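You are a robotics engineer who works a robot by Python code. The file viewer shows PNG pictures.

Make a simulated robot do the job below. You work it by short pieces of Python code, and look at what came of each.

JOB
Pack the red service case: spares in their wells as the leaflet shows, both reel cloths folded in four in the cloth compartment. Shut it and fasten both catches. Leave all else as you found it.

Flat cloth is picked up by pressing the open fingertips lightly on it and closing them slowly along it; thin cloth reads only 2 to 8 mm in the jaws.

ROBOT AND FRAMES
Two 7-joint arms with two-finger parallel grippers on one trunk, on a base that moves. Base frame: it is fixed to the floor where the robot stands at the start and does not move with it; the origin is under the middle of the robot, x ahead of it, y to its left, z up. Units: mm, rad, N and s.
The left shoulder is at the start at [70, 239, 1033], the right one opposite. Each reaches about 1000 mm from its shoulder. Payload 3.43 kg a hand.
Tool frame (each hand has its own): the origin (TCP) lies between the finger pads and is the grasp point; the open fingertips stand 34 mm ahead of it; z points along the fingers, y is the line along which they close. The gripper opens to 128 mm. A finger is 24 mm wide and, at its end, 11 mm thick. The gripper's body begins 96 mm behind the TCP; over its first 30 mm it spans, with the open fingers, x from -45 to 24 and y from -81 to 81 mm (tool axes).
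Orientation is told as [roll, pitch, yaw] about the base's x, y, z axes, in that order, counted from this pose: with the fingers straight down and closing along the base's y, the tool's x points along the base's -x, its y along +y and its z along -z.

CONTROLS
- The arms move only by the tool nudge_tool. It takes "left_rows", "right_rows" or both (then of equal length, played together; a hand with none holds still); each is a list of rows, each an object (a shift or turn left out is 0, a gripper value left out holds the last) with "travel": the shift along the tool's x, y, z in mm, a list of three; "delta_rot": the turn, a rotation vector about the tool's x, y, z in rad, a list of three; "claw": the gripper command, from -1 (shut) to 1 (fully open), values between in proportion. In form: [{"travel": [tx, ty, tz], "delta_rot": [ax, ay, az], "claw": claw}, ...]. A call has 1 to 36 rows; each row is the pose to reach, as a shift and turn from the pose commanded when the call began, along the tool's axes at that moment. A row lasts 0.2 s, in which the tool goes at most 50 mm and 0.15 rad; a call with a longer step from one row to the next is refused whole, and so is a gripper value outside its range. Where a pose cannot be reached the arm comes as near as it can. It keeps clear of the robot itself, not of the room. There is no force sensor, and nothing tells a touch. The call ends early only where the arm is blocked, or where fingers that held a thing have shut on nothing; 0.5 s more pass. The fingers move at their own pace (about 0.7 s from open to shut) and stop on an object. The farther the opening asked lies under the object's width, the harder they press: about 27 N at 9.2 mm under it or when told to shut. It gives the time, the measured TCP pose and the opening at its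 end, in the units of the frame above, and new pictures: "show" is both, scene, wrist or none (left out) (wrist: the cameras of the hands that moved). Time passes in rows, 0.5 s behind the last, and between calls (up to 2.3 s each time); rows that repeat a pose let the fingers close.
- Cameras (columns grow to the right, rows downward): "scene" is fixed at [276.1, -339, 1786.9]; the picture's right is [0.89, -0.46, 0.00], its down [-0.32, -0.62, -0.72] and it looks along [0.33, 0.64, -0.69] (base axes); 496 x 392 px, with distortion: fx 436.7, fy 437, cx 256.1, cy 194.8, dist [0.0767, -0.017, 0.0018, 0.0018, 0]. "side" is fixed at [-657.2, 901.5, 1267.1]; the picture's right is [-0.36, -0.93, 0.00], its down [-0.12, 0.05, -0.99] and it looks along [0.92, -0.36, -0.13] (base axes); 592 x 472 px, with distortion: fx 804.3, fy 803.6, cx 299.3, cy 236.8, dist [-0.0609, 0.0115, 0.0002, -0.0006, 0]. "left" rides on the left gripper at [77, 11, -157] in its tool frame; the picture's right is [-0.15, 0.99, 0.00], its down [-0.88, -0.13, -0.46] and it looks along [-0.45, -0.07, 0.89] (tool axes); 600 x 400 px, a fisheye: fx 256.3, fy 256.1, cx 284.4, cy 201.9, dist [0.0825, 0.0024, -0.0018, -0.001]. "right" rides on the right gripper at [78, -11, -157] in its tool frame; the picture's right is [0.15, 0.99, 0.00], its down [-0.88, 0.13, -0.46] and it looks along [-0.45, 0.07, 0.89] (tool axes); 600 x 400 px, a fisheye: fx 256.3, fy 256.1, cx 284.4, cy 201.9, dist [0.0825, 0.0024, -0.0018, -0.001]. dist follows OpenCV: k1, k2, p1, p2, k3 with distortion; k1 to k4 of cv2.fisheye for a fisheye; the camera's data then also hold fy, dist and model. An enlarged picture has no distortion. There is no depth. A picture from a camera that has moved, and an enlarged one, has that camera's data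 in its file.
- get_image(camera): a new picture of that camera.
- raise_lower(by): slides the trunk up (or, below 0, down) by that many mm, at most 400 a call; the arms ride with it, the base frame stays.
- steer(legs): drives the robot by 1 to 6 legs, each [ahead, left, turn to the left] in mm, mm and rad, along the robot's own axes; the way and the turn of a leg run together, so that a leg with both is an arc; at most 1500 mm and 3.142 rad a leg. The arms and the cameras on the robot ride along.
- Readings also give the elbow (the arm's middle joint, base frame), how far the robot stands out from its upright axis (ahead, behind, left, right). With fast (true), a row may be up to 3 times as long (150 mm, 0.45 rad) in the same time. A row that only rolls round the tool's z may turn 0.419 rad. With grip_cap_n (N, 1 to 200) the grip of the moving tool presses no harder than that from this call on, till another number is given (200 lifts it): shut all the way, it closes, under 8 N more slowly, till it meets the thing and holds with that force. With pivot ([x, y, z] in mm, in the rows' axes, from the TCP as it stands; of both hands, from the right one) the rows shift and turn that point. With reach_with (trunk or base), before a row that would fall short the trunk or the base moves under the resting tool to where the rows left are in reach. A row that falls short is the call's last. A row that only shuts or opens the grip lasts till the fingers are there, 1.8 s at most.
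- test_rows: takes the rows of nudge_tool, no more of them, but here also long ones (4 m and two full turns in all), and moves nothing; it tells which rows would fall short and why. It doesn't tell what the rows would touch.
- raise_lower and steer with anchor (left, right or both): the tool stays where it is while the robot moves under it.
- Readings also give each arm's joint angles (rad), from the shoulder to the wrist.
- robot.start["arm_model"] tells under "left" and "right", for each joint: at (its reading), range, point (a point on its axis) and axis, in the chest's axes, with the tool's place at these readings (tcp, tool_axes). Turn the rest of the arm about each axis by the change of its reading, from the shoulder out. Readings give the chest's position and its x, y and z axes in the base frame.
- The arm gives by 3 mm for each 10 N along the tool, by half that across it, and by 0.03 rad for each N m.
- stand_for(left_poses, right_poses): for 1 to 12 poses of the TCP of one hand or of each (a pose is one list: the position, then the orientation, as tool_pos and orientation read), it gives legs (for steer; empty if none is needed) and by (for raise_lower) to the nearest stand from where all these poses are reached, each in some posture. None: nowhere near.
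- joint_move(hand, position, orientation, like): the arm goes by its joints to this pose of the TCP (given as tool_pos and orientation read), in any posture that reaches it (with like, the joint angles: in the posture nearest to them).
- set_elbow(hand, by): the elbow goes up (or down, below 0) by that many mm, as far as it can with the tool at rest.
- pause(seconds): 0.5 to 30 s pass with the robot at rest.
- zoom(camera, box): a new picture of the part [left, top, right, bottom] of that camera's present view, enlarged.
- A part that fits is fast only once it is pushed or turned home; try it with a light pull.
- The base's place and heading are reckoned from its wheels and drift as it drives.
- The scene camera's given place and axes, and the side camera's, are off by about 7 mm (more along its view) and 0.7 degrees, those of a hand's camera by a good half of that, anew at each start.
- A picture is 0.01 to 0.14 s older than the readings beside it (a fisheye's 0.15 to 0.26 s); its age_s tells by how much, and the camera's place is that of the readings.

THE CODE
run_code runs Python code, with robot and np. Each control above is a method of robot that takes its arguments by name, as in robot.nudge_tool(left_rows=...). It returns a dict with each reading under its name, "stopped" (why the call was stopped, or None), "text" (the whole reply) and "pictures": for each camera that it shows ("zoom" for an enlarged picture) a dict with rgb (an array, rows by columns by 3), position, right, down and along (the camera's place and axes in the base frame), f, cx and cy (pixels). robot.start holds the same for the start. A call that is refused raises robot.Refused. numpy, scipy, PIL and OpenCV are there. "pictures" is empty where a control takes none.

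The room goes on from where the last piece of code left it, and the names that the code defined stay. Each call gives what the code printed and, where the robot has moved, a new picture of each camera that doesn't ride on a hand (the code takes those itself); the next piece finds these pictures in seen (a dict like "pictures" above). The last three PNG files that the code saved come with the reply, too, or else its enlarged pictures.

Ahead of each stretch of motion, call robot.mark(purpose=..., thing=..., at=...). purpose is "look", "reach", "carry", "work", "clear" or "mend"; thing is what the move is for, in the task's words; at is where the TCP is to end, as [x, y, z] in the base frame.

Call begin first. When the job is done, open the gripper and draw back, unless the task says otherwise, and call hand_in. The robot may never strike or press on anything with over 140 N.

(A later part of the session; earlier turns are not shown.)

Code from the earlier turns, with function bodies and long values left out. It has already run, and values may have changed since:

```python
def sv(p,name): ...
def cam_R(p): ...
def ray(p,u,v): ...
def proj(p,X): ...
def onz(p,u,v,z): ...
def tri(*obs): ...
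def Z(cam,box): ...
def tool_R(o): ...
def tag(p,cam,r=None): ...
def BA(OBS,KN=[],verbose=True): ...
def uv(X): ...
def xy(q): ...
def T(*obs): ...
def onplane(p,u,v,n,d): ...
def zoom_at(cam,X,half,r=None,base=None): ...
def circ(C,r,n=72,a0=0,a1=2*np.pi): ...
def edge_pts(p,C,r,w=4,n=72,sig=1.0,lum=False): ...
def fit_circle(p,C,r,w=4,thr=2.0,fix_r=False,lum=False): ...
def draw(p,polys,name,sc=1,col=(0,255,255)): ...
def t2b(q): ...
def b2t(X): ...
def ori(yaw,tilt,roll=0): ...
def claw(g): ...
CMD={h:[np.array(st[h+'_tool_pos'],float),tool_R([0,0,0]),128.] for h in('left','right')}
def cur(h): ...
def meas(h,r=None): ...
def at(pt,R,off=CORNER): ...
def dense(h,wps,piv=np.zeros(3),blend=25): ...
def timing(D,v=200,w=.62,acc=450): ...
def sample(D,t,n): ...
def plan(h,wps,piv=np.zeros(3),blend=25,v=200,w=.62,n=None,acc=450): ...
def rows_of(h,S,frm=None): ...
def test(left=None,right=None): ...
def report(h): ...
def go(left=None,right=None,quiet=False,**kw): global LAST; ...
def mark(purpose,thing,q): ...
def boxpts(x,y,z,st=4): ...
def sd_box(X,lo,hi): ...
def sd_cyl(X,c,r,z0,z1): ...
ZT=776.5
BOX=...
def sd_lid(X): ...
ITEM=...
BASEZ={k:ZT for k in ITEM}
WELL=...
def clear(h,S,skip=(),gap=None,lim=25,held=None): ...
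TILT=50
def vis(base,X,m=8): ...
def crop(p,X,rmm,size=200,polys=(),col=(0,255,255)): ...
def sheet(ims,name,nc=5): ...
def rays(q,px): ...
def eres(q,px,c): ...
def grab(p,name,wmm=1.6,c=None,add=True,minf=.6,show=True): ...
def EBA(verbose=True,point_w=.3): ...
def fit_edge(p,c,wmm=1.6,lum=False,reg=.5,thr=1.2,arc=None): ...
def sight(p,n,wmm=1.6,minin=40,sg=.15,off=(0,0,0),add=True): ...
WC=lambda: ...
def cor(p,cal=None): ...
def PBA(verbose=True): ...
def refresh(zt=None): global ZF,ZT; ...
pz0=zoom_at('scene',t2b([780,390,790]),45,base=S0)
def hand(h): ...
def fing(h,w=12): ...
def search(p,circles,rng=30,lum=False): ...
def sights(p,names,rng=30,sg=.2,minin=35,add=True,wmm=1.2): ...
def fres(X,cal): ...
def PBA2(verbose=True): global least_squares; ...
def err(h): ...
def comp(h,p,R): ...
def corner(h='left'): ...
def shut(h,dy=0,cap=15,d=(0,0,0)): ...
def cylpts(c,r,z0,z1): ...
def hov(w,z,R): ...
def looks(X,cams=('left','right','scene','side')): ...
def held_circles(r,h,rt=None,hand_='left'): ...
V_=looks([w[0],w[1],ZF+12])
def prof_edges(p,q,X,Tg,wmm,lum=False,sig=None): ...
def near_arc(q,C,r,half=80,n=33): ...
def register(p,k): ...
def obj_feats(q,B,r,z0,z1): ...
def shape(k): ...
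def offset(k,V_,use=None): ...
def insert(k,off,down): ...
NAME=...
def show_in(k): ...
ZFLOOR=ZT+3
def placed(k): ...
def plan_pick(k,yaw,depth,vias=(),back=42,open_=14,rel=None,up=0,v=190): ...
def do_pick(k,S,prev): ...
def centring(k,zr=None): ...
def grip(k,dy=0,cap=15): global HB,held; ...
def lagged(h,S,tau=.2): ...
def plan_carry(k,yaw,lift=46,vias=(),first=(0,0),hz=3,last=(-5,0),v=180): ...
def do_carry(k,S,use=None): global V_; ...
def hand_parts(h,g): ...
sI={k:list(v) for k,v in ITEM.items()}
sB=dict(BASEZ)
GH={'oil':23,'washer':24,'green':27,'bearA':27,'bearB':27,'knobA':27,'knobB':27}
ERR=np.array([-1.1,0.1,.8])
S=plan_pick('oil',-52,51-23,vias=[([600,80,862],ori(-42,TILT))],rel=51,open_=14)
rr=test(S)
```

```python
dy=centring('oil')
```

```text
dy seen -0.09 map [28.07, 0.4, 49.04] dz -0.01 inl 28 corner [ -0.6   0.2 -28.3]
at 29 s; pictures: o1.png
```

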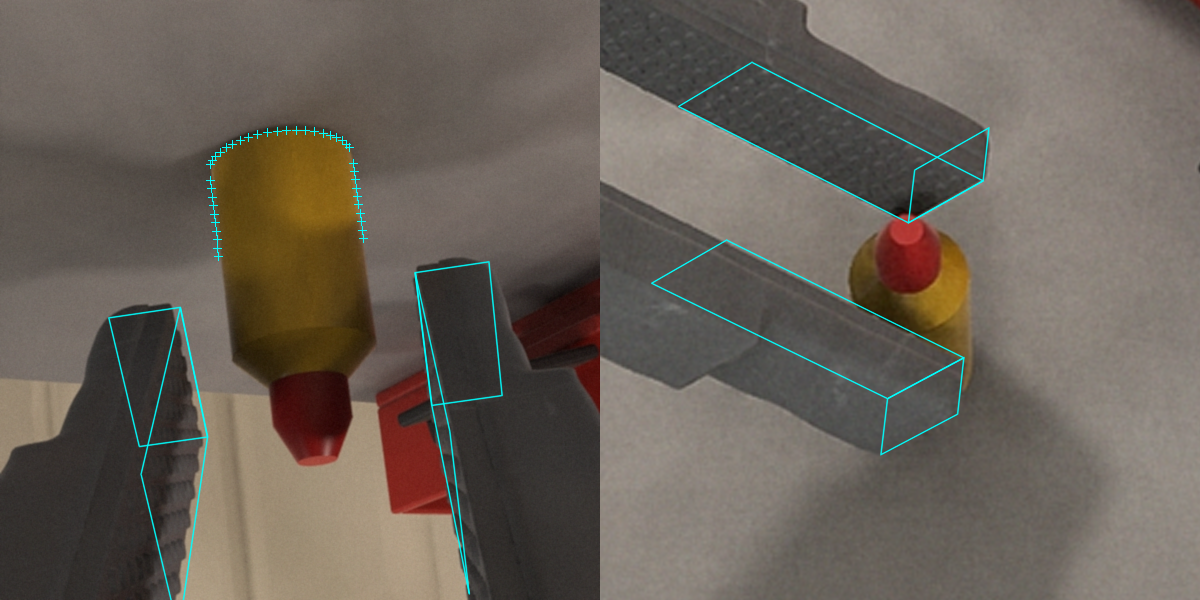

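```python
grip('oil')
S=plan_carry('oil',-55,lift=45,last=(-4,-1))
mark('carry',NAME['oil'],S[-1][0]); r=go(S)
```

```text
left tcp [505.4   8.  830.2] err [-1.4  0.6  0.1] rot err mrad [ 1.7 -2.7 -1.3] gap 20.9 elbow [ 473.3  462.8 1087. ] q [1.717, 0.15, -1.868, 2.098, 0.628, -0.962, 1.468]
gap 20.9 HB [27.8  0.  48.8]
41 rows; near: [(2.2, 'held', 'foam', 12), (8.8, 'held', 'wD', 36), (11.5, 'held', 'wF', 26), (16.1, 'finger', 'wD', 12), (19.5, 'finger', 'spoolA', 12), (24.3, 'finger', 'foam', 12)]
every row is in reach
left tcp [693.3  92.5 854.3] err [-0.7  0.   0.6] rot err mrad [ 3.7  1.  -2.2] gap 20.9 elbow [ 451.9  520.6 1148. ] q [1.887, 0.278, -2.108, 1.649, 1.204, -0.332, 0.806]
at 34 s; pictures: scene, side
```

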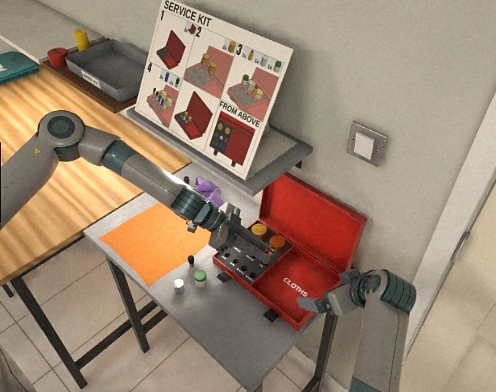

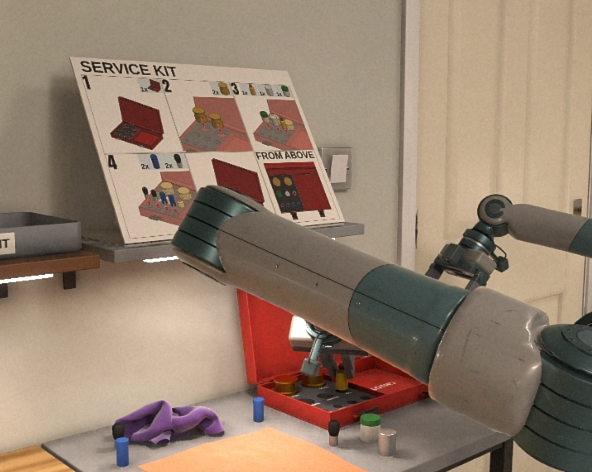

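```python
def meas_off(k,use=None):
    global V_
    w=WELL[k]; V_=looks([w[0],w[1],ZF+12]); return offset(k,V_,use)
off=meas_off('oil')
```

```text
left shift [-0.49, 0.39] 45
  right shift [0.16, -0.11] 145
  scene shift [0.0, 0.0] 0
  side shift [0.0, 0.0] 0
  inliers {'left': (41, 41), 'right': (36, 36), 'scene': (29, 33), 'side': (38, 41)}
offset from well [1.34, -1.04, 3.01] by readings [0.47, -0.11, 2.68]
at 34 s; pictures: o1.png
```

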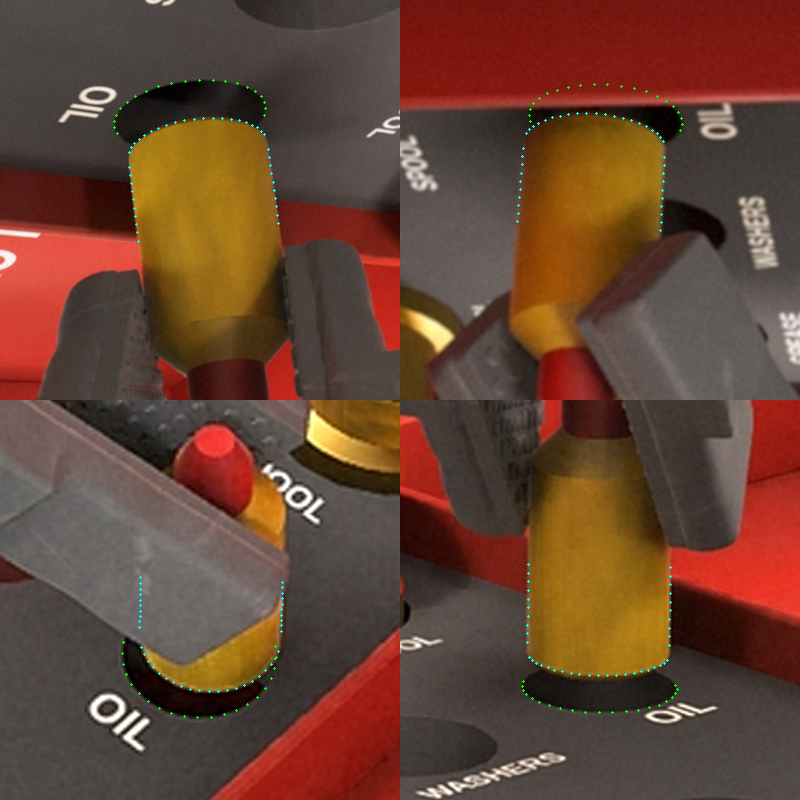

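```python
r=insert('oil',off,20.2); V2=show_in('oil')
```

```text
left tcp [692.1  94.1 834.7] err [-0.6  0.6  1.2] rot err mrad [ 3.7  1.  -2.2] gap 20.9 elbow [ 456.9  525.1 1127. ] q [1.836, 0.29, -2.084, 1.651, 1.129, -0.351, 0.836]
bottom by readings [ -0.7   1.5 -16.9]
at 36 s; pictures: scene, side, o1.png
```

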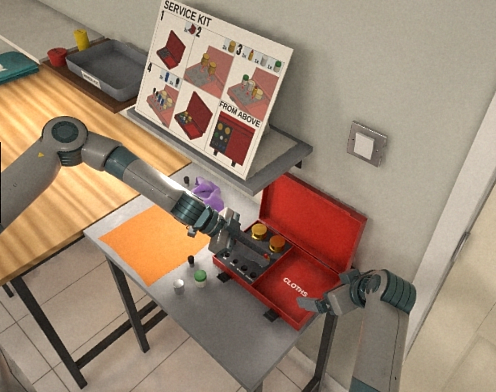

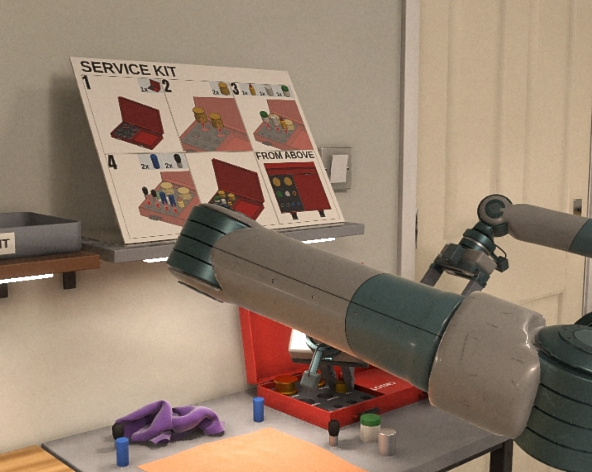

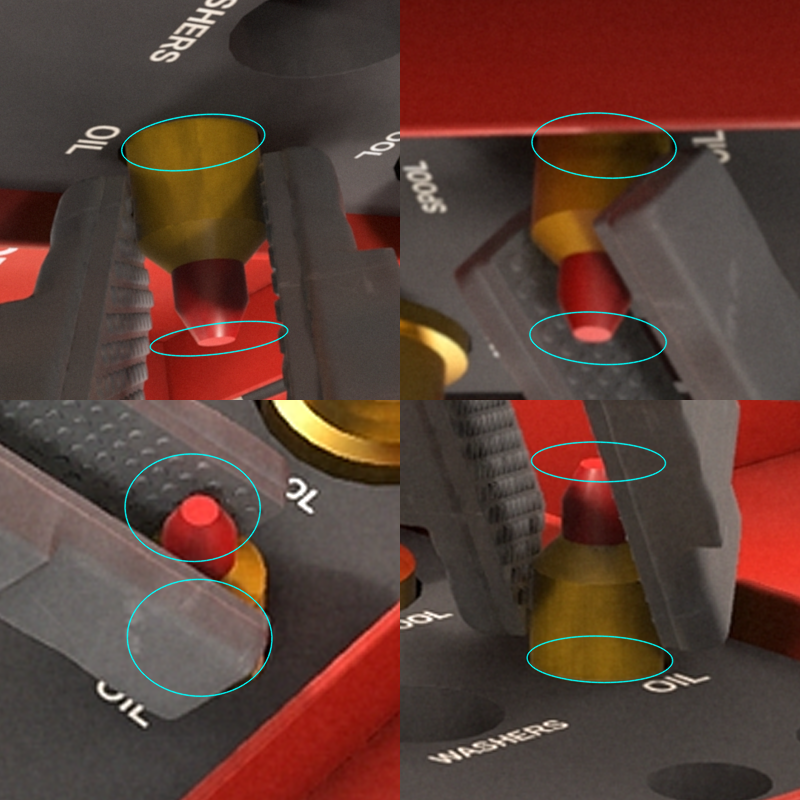

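```python
def plan_pick(k,yaw,gh,vias=(),out=(22,22),open_=16,rel=None,inn=(18,30),v=190):
    c=ITEM[k]; Rp=ori(yaw,TILT); G=np.array([c[0],c[1],ZT+gh]); pg=at(G,Rp)-ERR; g=2*c[2]+open_
    p,R,_=cur('left'); wps=[(p+R@[0,0,-out[0]]+[0,0,out[1]],R,rel)]+[(at(q,Rv),Rv,g+6) for q,Rv in vias]+[(pg+Rp@[0,0,-inn[0]]+[0,0,inn[1]],Rp,g+6),(pg,Rp,g)]
    p0=list(CMD['left']); CMD['left'][2]=rel
    S=plan('left',wps,blend=[12]+[30]*len(vias)+[14],v=[90]+[v]*(len(wps)-2)+[60],acc=330); CMD['left']=p0
    S=[(p,R,rel)]+S; clear('left',S+lagged('left',S),lim=15); test(S); return S
placed('oil'); ERR=np.array([-1.1,0.2,.7])
S=plan_pick('washer',-66,23,rel=28,out=(22,28))
```

```text
50 rows; near: [(2.6, 'finger', 'oil', 0), (3.2, 'finger', 'wD', 17), (4.1, 'finger', 'foam', 17), (6.7, 'finger', 'washer', 46), (12.9, 'finger', 'spoolA', 0), (15.0, 'finger', 'green', 15)]
every row is in reach
at 36 s; pictures: scene, side
```

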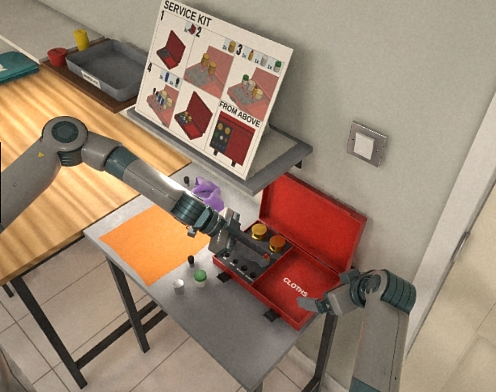

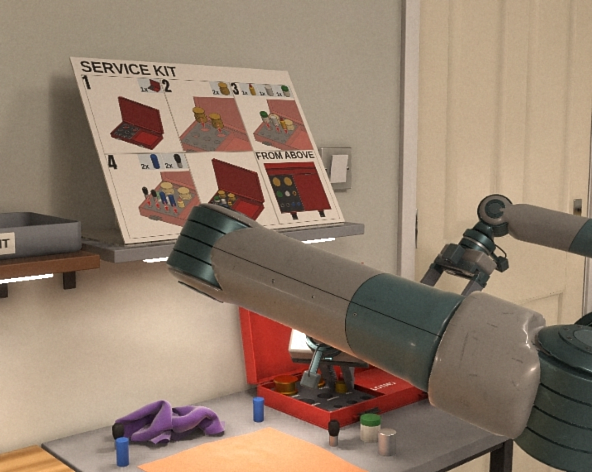

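```python
do_pick('washer',S,'oil')
```

```text
left tcp [480.  211.  830.7] err [-1.   0.1  0.5] rot err mrad [ 3.3 -3.4 -1.4] gap 42.1 elbow [ 381.8  695.3 1097. ] q [1.801, 0.733, -2.026, 2.358, 0.754, -0.538, 0.948]
at 40 s; pictures: scene, side
```

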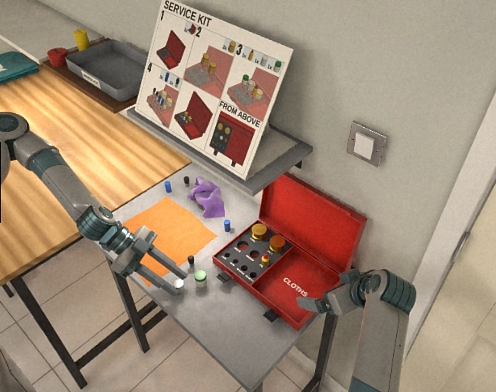

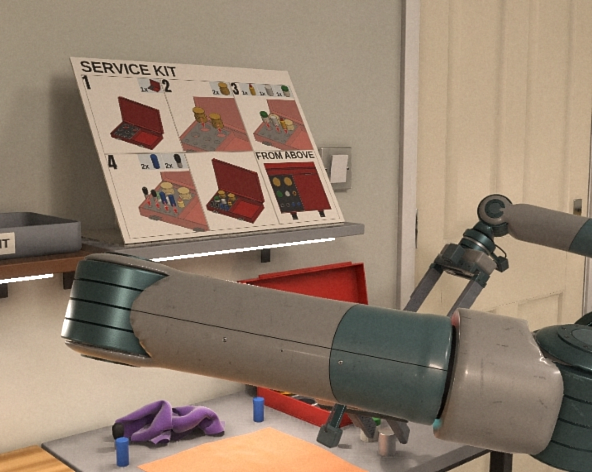

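```python
dy=centring('washer')
```

```text
dy seen -1.18 map [28.48, -0.31, 48.62] dz 0.85 inl 38 corner [  0.2   0.  -13.2]
at 40 s; pictures: o1.png
```

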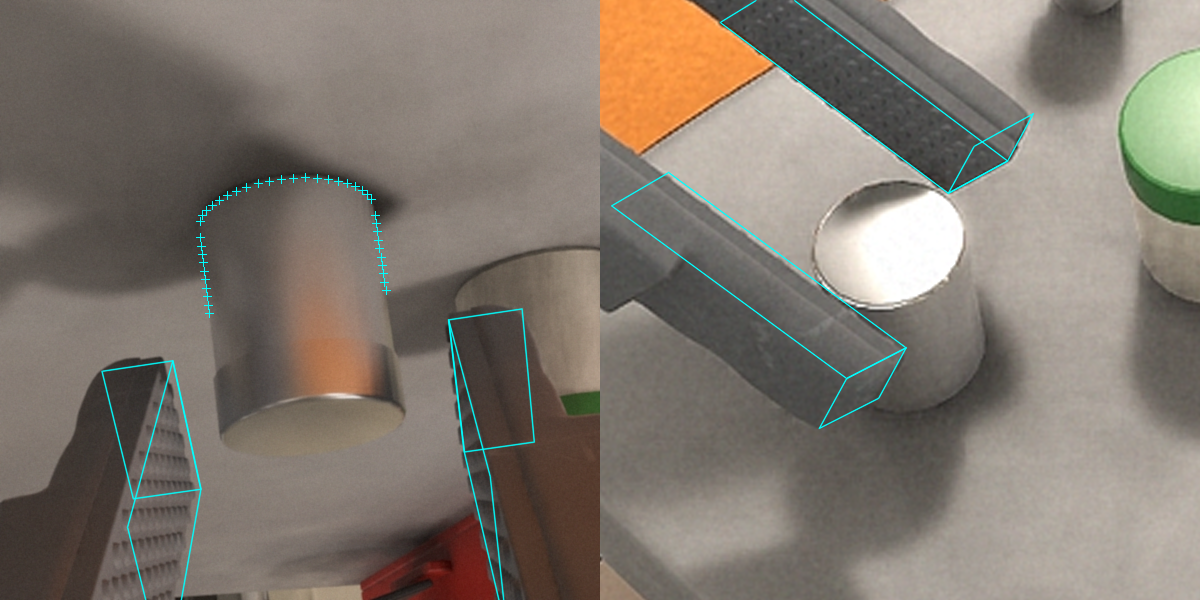

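```python
grip('washer',-0.8); BIAS=np.array([-.2,.3,0])
S=plan_carry('washer',-56,lift=47,vias=[([560,150,ZT+54],ori(-62,TILT))],last=(-4,0))
```

```text
left tcp [479.1 210.7 831.1] err [-1.1  0.1  0.9] rot err mrad [ 6.2 -0.1 -2.7] gap 26.6 elbow [ 381.5  694.3 1098. ] q [1.805, 0.731, -2.026, 2.36, 0.761, -0.539, 0.948]
gap 26.6 HB [28.5  0.  49.1]
44 rows; near: [(2.2, 'held', 'foam', 13), (8.1, 'held', 'green', 23), (13.5, 'finger', 'oil', 13), (17.6, 'held', 'wF', 7), (17.7, 'held', 'oil', 13), (18.6, 'finger', 'green', 14)]
every row is in reach
at 41 s; pictures: scene, side
```

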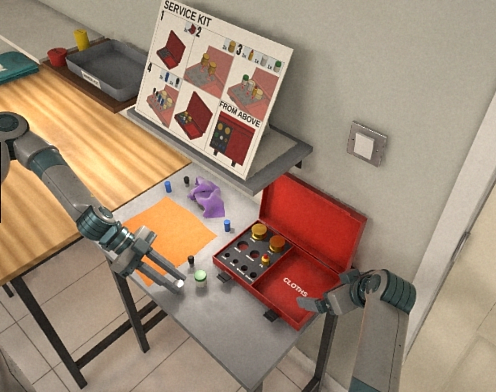

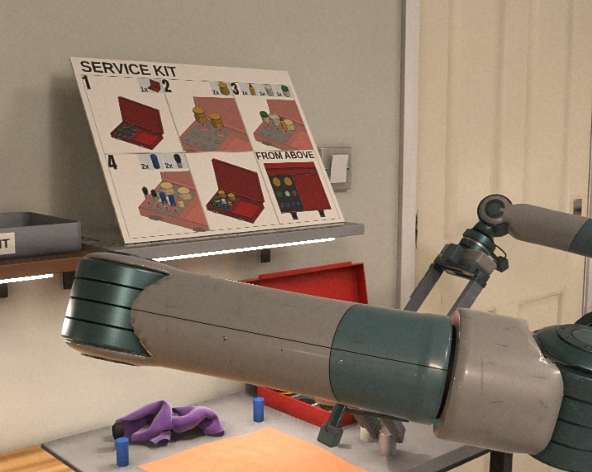

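```python
mark('carry',NAME['washer'],S[-1][0]); r=go(S)
```

```text
left tcp [693.5 134.9 855.2] err [-0.6  0.   0.6] rot err mrad [-0.3 -0.2 -5.3] gap 26.3 elbow [ 441.8  557.9 1149. ] q [1.901, 0.367, -2.133, 1.691, 1.304, -0.291, 0.654]
at 45 s; pictures: scene, side
```

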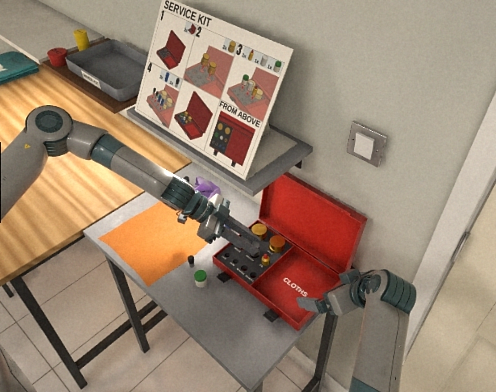

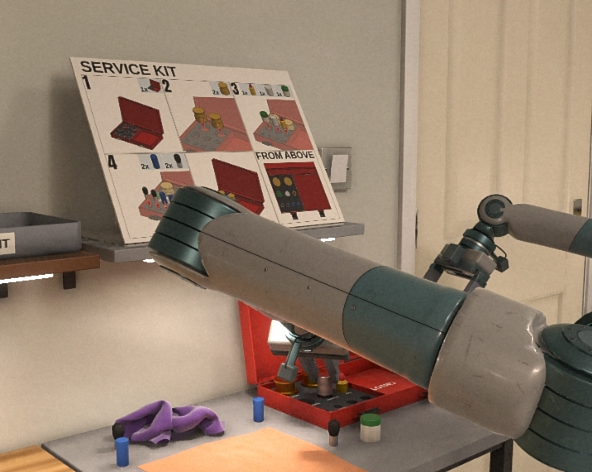

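```python
off=meas_off('washer')
```

```text
left shift [-0.7, 0.86] 45
  right shift [-0.04, -0.26] 136
  scene shift [0.0, 0.0] 0
  side shift [0.0, 0.0] 0
  inliers {'left': (35, 40), 'right': (23, 34), 'scene': (24, 31), 'side': (36, 40)}
offset from well [0.48, 0.2, 3.16] by readings [0.25, 0.06, 2.87]
at 45 s; pictures: o1.png
```

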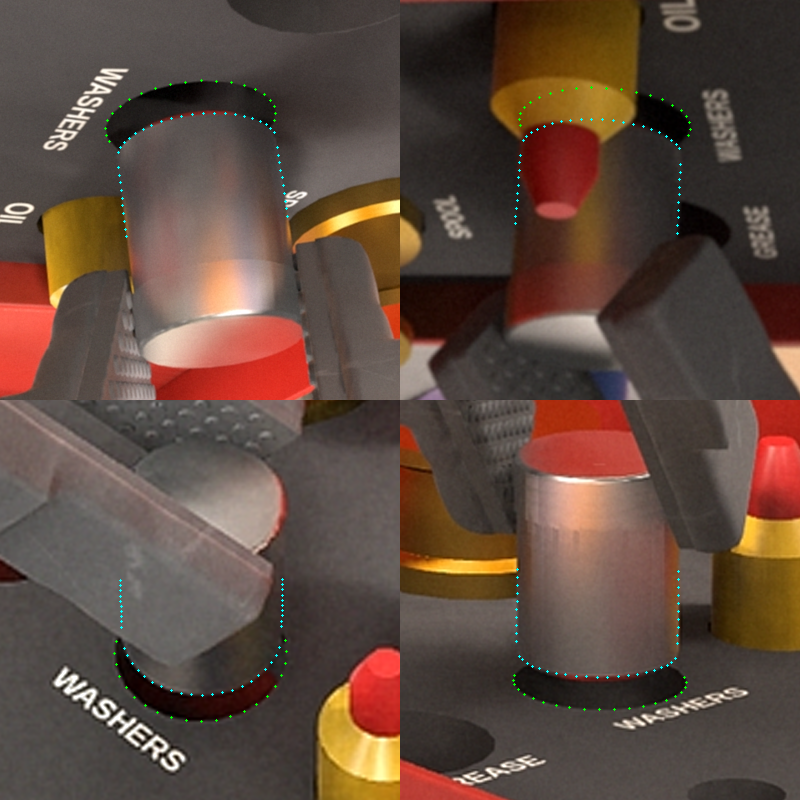

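```python
r=insert('washer',off,20.4); V2=show_in('washer')
placed('washer'); ERR=np.array([-1.0,0.1,.7])
S=plan_pick('green',-48,26,rel=33.5,out=(22,28))
```

```text
left tcp [692.3 134.7 835.6] err [-1.2  0.   1.4] rot err mrad [-0.3 -0.2 -3.3] gap 26.3 elbow [ 446.4  561.4 1128. ] q [1.847, 0.375, -2.103, 1.691, 1.211, -0.311, 0.703]
bottom by readings [ -0.9  -0.1 -16.7]
44 rows; near: [(3.0, 'finger', 'washer', 18), (4.8, 'finger', 'foam', 15), (6.1, 'finger', 'knobA', 13), (7.0, 'finger', 'green', 40), (9.5, 'finger', 'oil', 15)]
every row is in reach
at 47 s; pictures: scene, side, o1.png
```

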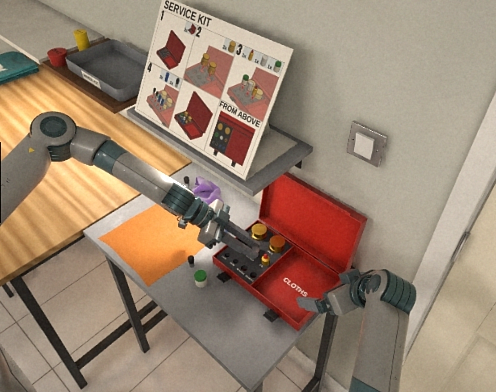

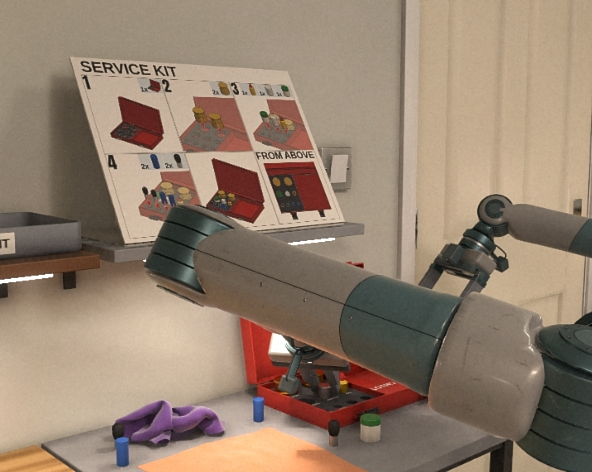

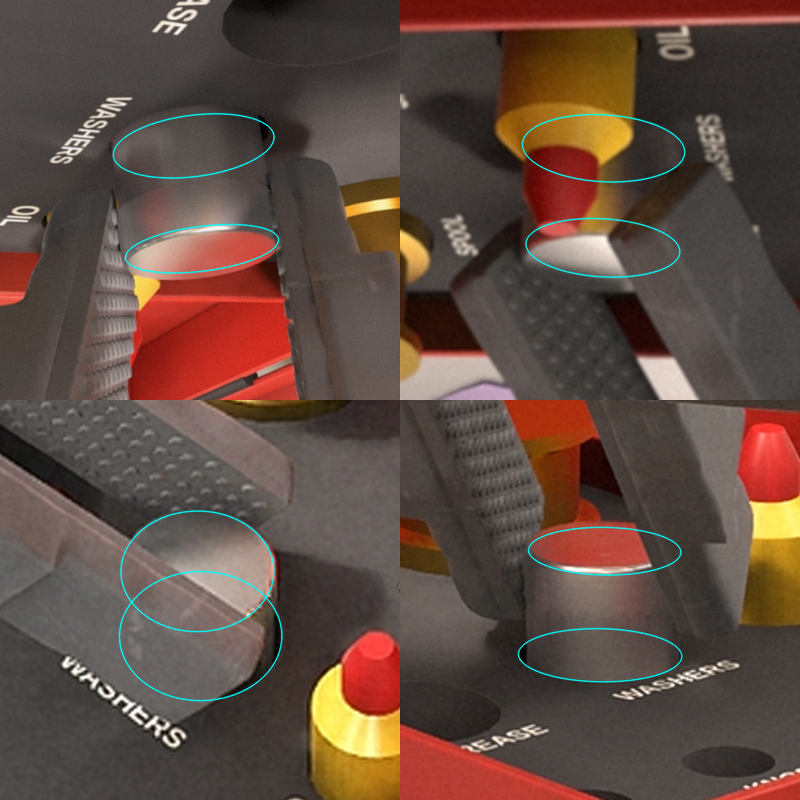

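```python
S=plan_pick('green',-34,26,rel=33.5,out=(22,28)); do_pick('green',S,'washer')
```

```text
44 rows; near: [(3.0, 'finger', 'washer', 18), (4.8, 'finger', 'foam', 15), (7.3, 'finger', 'green', 40), (9.5, 'finger', 'oil', 15), (12.4, 'finger', 'knobA', 13)]
every row is in reach
left tcp [527.6 180.9 833.8] err [-2.   0.2  0.6] rot err mrad [-0.7 -1.1  1.7] gap 49.0 elbow [ 440.6  601.3 1080. ] q [1.71, 0.483, -1.894, 2.361, 0.55, -1.183, 1.604]
at 50 s; pictures: scene, side
```

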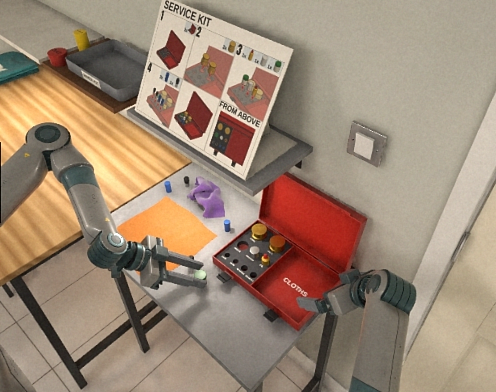

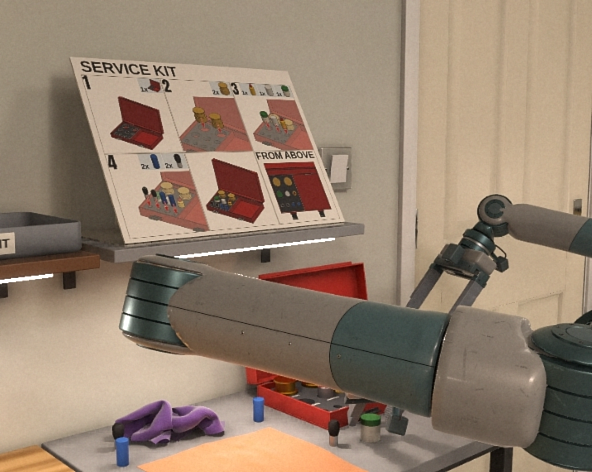

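```python
dy=centring('green')
```

```text
dy seen 0.71 map [30.35, 0.5, 51.31] dz -0.63 inl 41 corner [ -1.    0.1 -12.1]
at 50 s; pictures: o1.png
```

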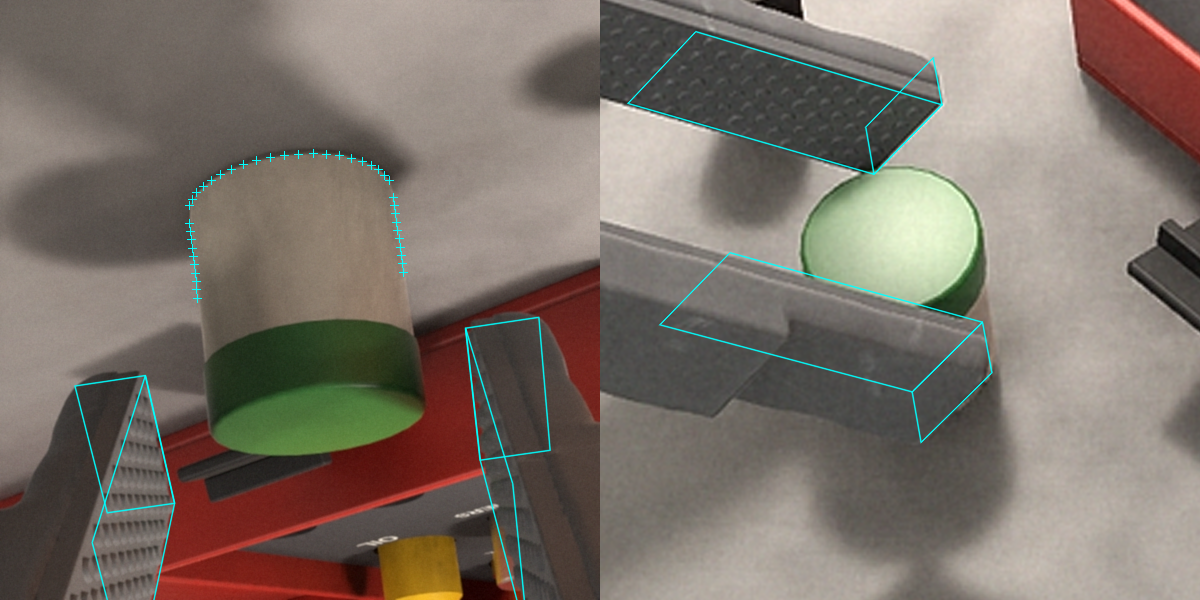

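```python
grip('green',0.8); BIAS=np.array([-.3,.2,0])
S=plan_carry('green',-55,lift=45,last=(-4,0))
mark('carry',NAME['green'],S[-1][0]); r=go(S)
```

```text
left tcp [528.3 181.4 833.7] err [-1.8 -0.   0.5] rot err mrad [ 3.1  2.3 -0.8] gap 31.7 elbow [ 439.7  601.7 1080. ] q [1.712, 0.483, -1.894, 2.358, 0.559, -1.18, 1.597]
gap 31.7 HB [30.2  0.  51.1]
35 rows; near: [(2.2, 'held', 'foam', 10), (10.5, 'held', 'wF', 21), (10.6, 'held', 'wL', 34), (17.7, 'held', 'washer', 10), (19.1, 'finger', 'knobA', 11), (19.4, 'finger', 'wL', 10), (22.0, 'finger', 'spoolB', 10), (23.9, 'held', 'spoolB', 10)]
every row is in reach
left tcp [691.5 182.3 858.6] err [-1.7  0.1  1.3] rot err mrad [0.6 2.  3.7] gap 31.7 elbow [ 426.7  601.4 1145. ] q [1.899, 0.475, -2.115, 1.751, 1.318, -0.319, 0.595]
at 55 s; pictures: scene, side
```

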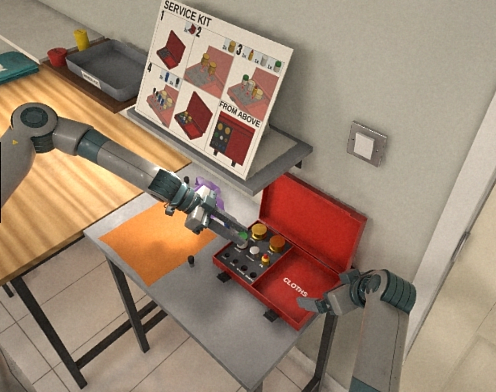

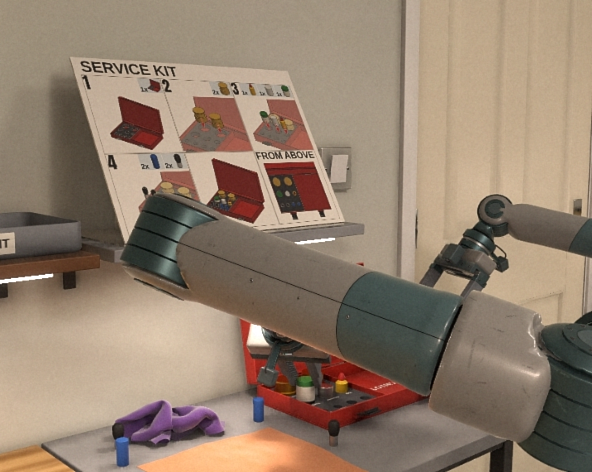

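```python
off=meas_off('green')
```

```text
left shift [-0.52, -0.3] 23
  right shift [0.13, -0.27] 129
  scene shift [0.0, 0.0] 0
  side shift [0.0, 0.0] 0
  inliers {'left': (20, 41), 'right': (16, 37), 'scene': (33, 38), 'side': (33, 40)}
offset from well [-1.33, 0.62, 4.0] by readings [-1.05, 0.31, 3.6]
at 55 s; pictures: o1.png
```

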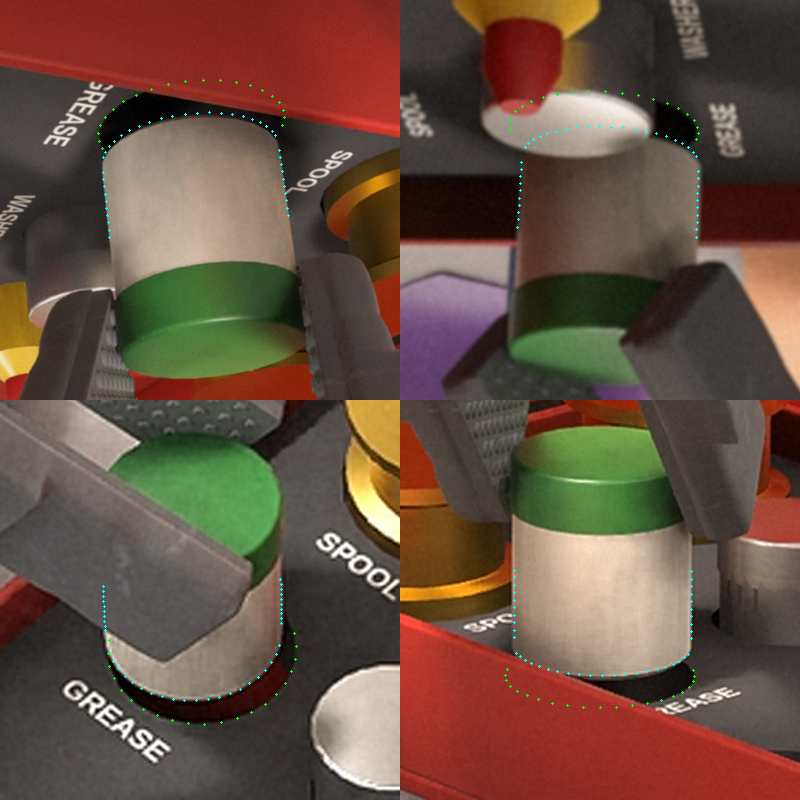

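```python
r=insert('green',off,21.2); V2=show_in('green')
placed('green'); ERR=np.array([-1.1,0.1,.8])
for nm,u,v,z in[('c1',333,303,780),('c2',218,305,782),('top',300,155,810),('tip',124,192,780),('tip2',170,130,782)]: print(nm,b2t(onz(cor(pz0),u,v,z)))
BOX['purple']=((735,315,ZT),(850,480,818))
S=plan_pick('bearA',-32,26,rel=38.5,out=(20,28))
```

```text
left tcp [693.4 181.3 838. ] err [-1.2 -0.3  1.9] rot err mrad [-1.   0.9  5.7] gap 31.7 elbow [ 432.   601.5 1125. ] q [1.847, 0.476, -2.098, 1.738, 1.244, -0.323, 0.63]
bottom by readings [  0.9  -0.8 -17. ]
c1 [759.3 299.2 780. ]
c2 [712.1 345.3 782. ]
top [811.6 378.7 810. ]
tip [737.6 457.6 780. ]
tip2 [791.8 476.7 782. ]
38 rows; near: [(1.9, 'finger', 'green', 16), (3.2, 'finger', 'wL', 0), (6.6, 'finger', 'foam', 0), (7.5, 'finger', 'bearA', 11), (8.7, 'finger', 'spoolB', 0), (11.7, 'finger', 'washer', 0)]
every row is in reach
at 56 s; pictures: scene, side, o1.png
```

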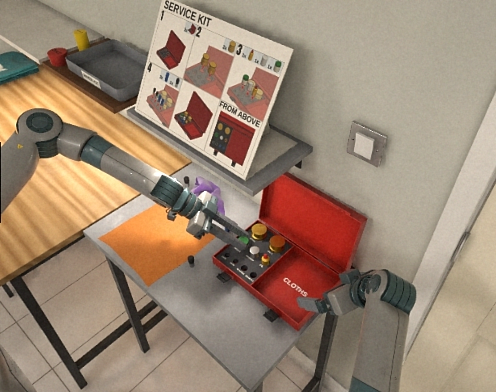

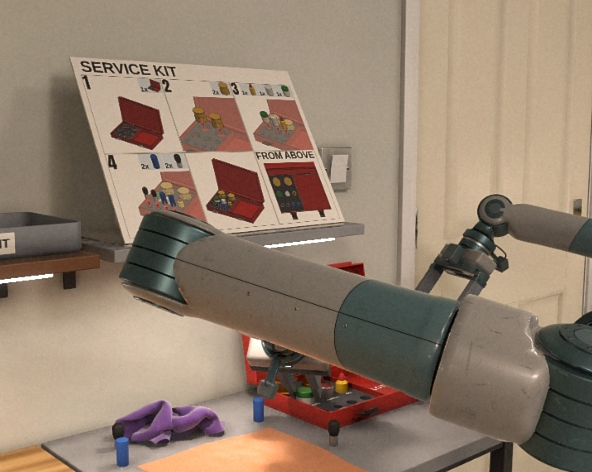

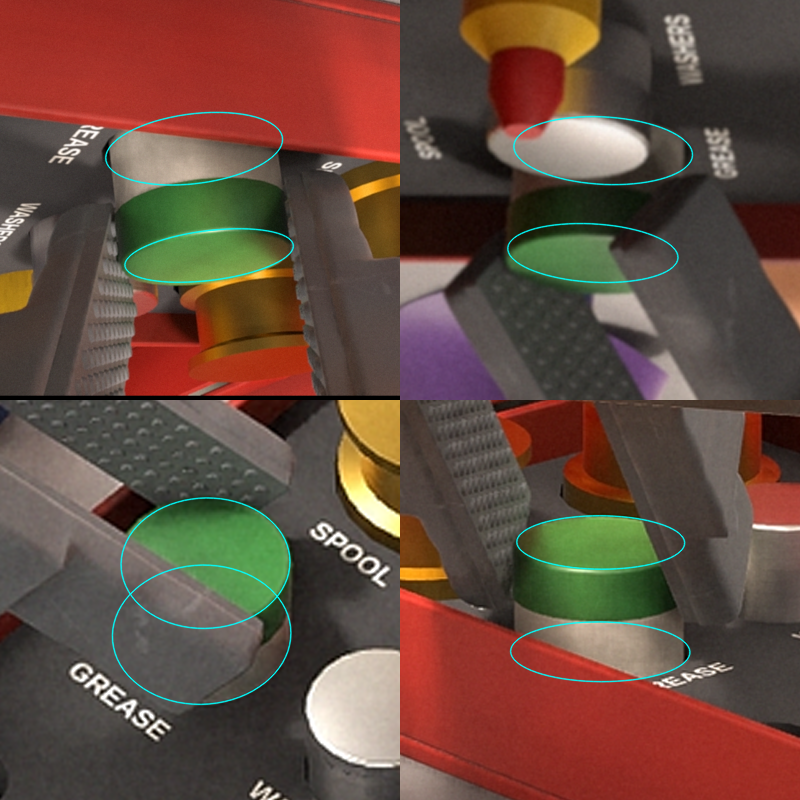

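```python
S=plan_pick('bearA',-32,26,rel=40,out=(20,28)); do_pick('bearA',S,'green')
```

```text
38 rows; near: [(2.6, 'finger', 'green', 0), (2.9, 'finger', 'wL', 13), (6.6, 'finger', 'foam', 0), (7.5, 'finger', 'bearA', 11), (8.4, 'finger', 'spoolB', 13), (11.7, 'finger', 'washer', 0)]
every row is in reach
left tcp [709.  262.5 833.8] err [-2.  -0.6  0.7] rot err mrad [ 5.8 -1.7 -0.3] gap 33.5 elbow [ 413.7  650.5 1091. ] q [1.759, 0.609, -1.963, 1.874, 0.789, -0.696, 1.183]
at 60 s; pictures: scene, side
```

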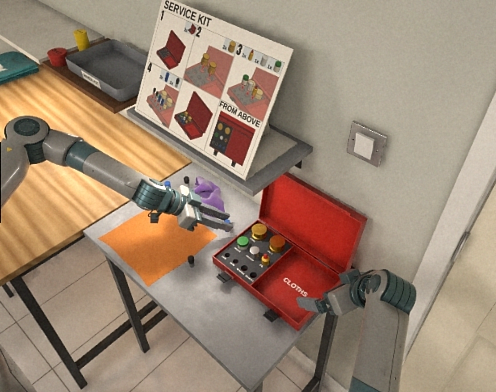

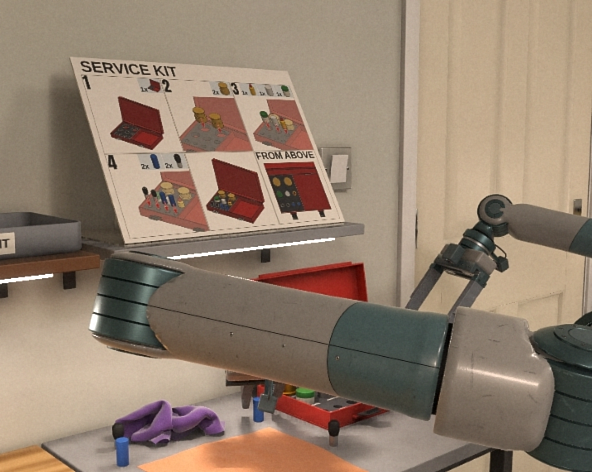

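```python
dy=centring('bearA')
```

```text
dy seen 0.69 map [30.51, 0.76, 51.03] dz 0.48 inl 39 corner [ -0.9  -0.5 -14.1]
at 60 s; pictures: o1.png
```

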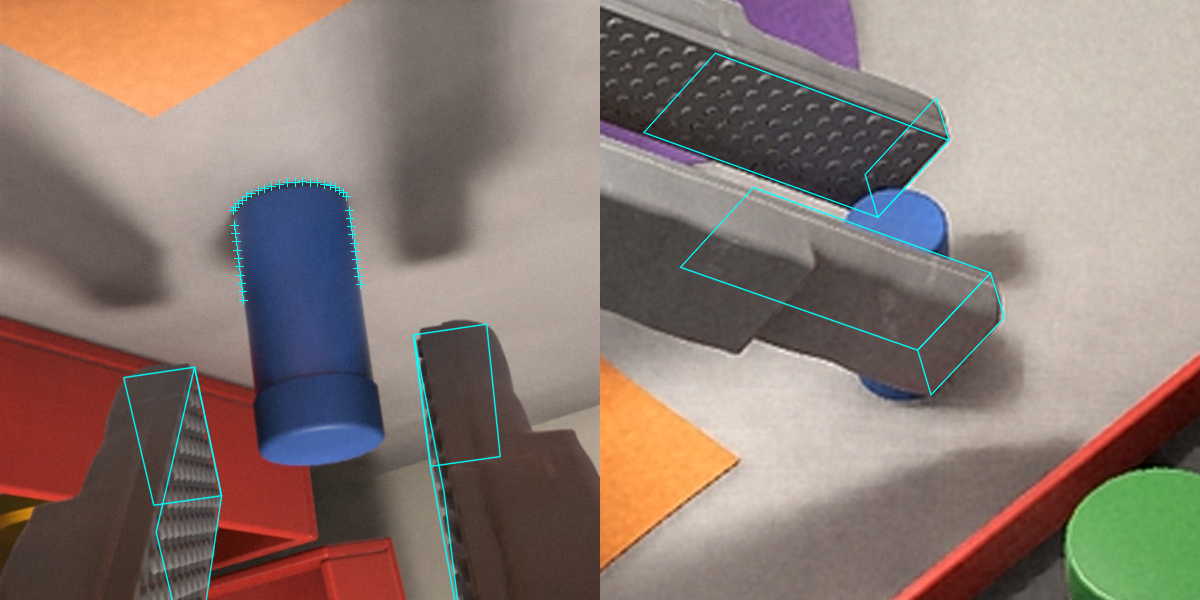

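```python
grip('bearA',0.7); BIAS=np.array([0,.1,0])
S=plan_carry('bearA',-56,lift=45,vias=[([655,185,ZT+47],ori(-45,TILT))],first=(-8,0),last=(0,4),v=150)
mark('carry',NAME['bearA'],S[-1][0]); r=go(S)
```

```text
left tcp [710.1 263.9 833.8] err [-1.3  0.2  0.7] rot err mrad [ 3.6 -2.7 -1.8] gap 17.6 elbow [ 412.8  650.9 1090. ] q [1.758, 0.611, -1.962, 1.871, 0.789, -0.693, 1.18]
gap 17.6 HB [30.7  0.  50.8]
41 rows; near: [(2.2, 'held', 'foam', 12), (8.9, 'held', 'wD', 12), (12.7, 'held', 'wL', 24), (18.0, 'finger', 'wD', 12), (19.7, 'held', 'green', 26), (22.2, 'finger', 'oil', 12), (24.6, 'finger', 'wF', 12)]
every row is in reach
left tcp [638.5  88.3 858.4] err [-0.6 -0.5  1.1] rot err mrad [ 4.8 -0.6 -3.5] gap 17.6 elbow [ 450.4  547.  1127. ] q [1.831, 0.347, -1.974, 1.833, 1.002, -0.504, 0.953]
at 65 s; pictures: scene, side
```

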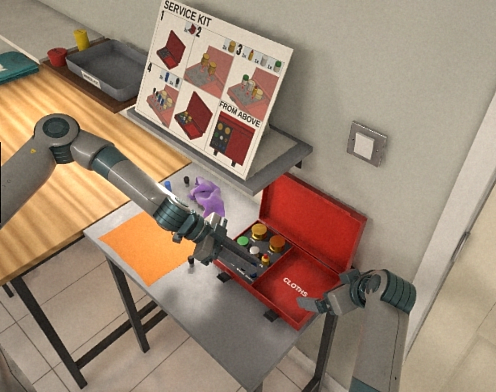

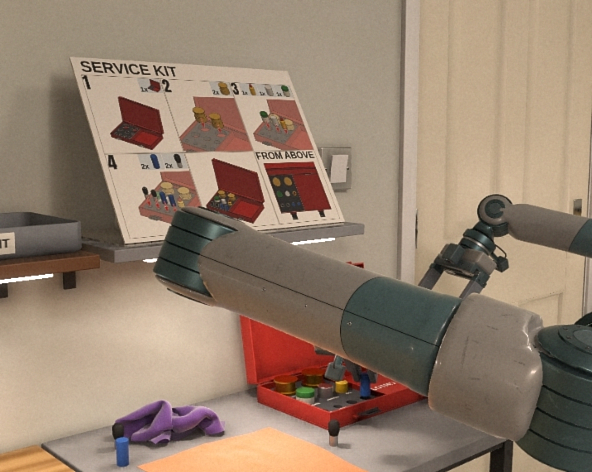

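```python
off=meas_off('bearA')
```

```text
left shift [-0.62, 0.07] 45
  right shift [0.4, 0.76] 37
  scene shift [0.0, 0.0] 0
  side shift [0.0, 0.0] 0
  inliers {'left': (24, 41), 'right': (36, 39), 'scene': (22, 34), 'side': (40, 41)}
offset from well [0.0, 0.4, 4.15] by readings [0.43, -0.23, 3.18]
at 65 s; pictures: o1.png
```

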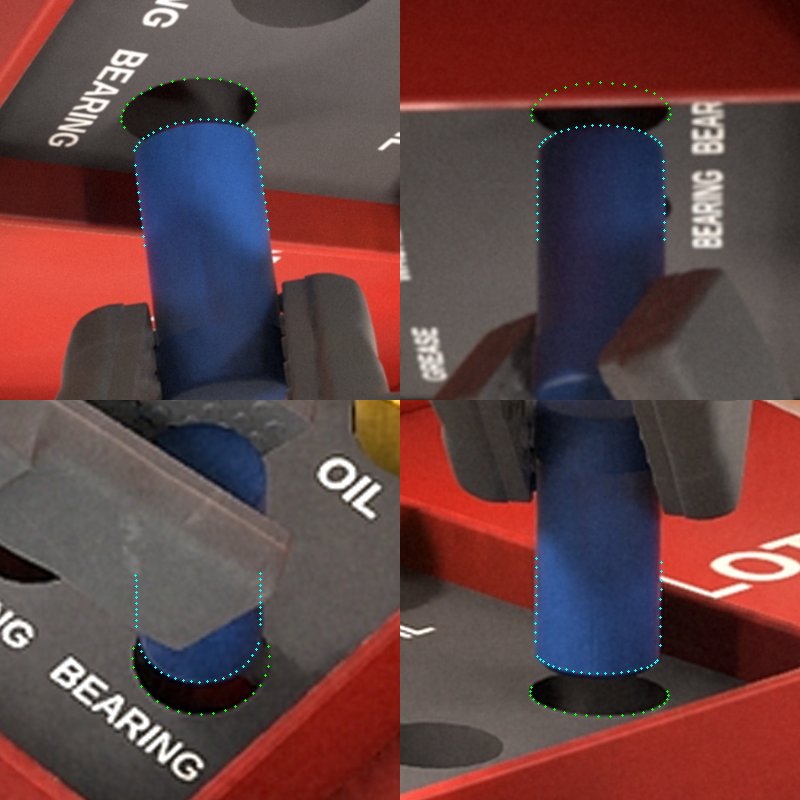

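```python
r=insert('bearA',off,21.0); V2=show_in('bearA')
placed('bearA')
S=plan_pick('bearB',-8,26,rel=25.5,out=(20,30),vias=[([640,300,862],ori(-32,TILT))],v=220)
```

```text
left tcp [638.1  88.4 837.8] err [-1.1  0.1  1.5] rot err mrad [ 4.8 -0.6 -3.5] gap 17.6 elbow [ 455.2  548.3 1106. ] q [1.78, 0.349, -1.963, 1.829, 0.944, -0.515, 0.969]
bottom by readings [ -0.   -0.  -17.4]
62 rows; near: [(1.2, 'finger', 'wD', 0), (3.1, 'finger', 'bearA', 25), (6.9, 'finger', 'foam', 21), (7.4, 'finger', 'bearB', 58), (10.0, 'finger', 'wF', 0), (13.8, 'finger', 'purple', 19)]
every row is in reach
at 67 s; pictures: scene, side, o1.png
```

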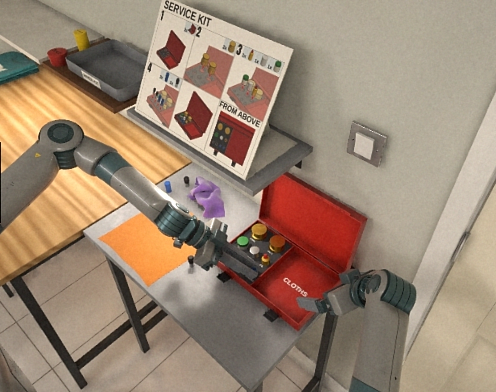

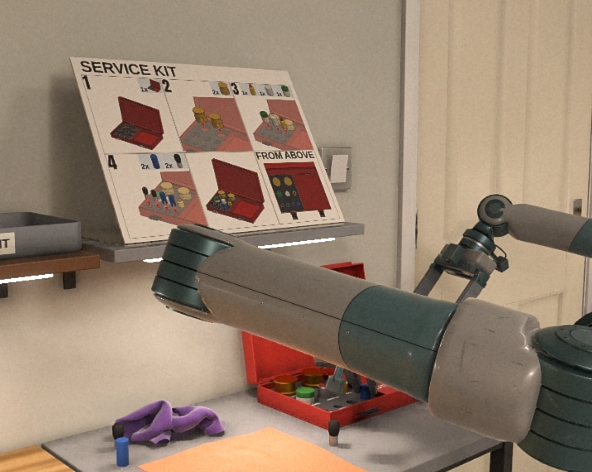

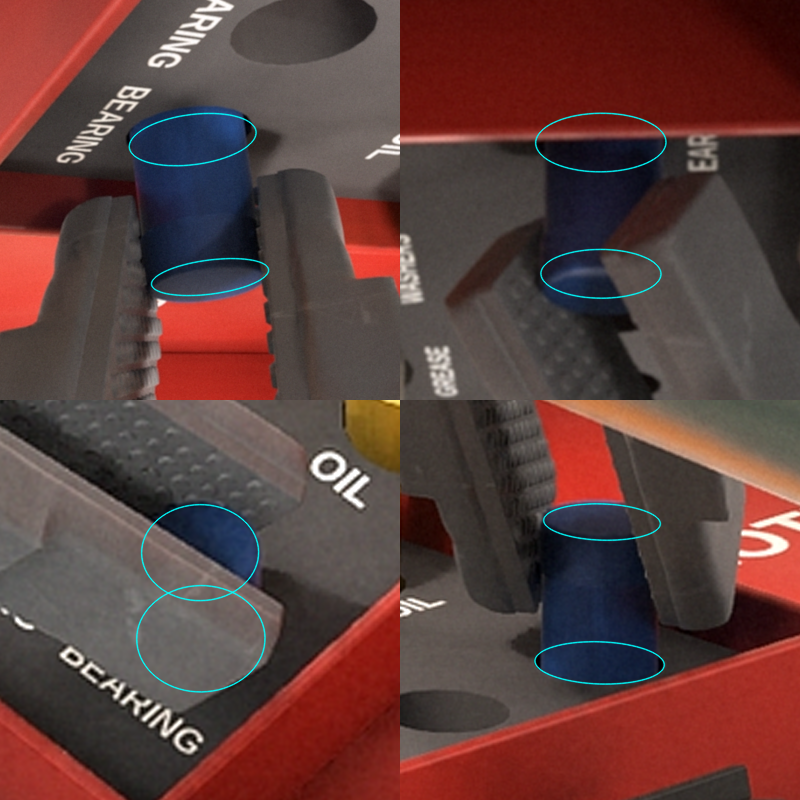

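```python
S=plan_pick('bearB',-8,26,rel=24.5,out=(20,30),vias=[([640,300,862],ori(-32,TILT))],v=220); do_pick('bearB',S,'bearA')
```

```text
62 rows; near: [(1.5, 'finger', 'wD', 21), (2.6, 'finger', 'bearA', 25), (6.9, 'finger', 'foam', 21), (7.4, 'finger', 'bearB', 58), (10.4, 'finger', 'wF', 21), (13.8, 'finger', 'purple', 19)]
every row is in reach
left tcp [695.1 522.8 834.1] err [-1.2  0.8  1. ] rot err mrad [-1.   1.8  0.4] gap 34.9 elbow [ 288.4  785.6 1078. ] q [1.819, 1.04, -2.026, 1.979, 0.74, -0.796, 1.234]
at 72 s; pictures: scene, side
```

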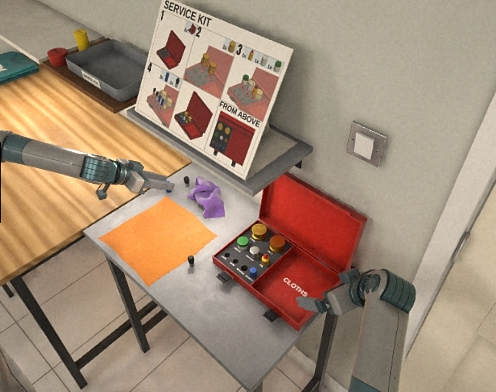

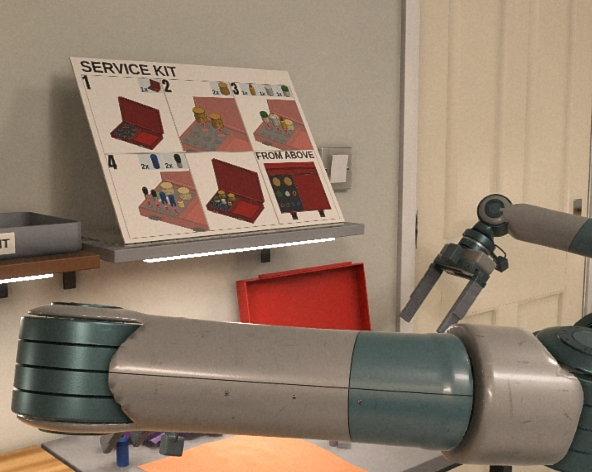

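```python
dy=centring('bearB')
LB=hand('left'); pz1=zoom_at('left',t2b([775,410,795]),85,base=LB); sv(pz1,'o2.png')
```

```text
dy seen -0.19 map [30.9, -0.58, 51.02] dz -0.9 inl 39 corner [ -0.1   0.6 -13.8]
at 72 s; pictures: o1.png, o2.png
```

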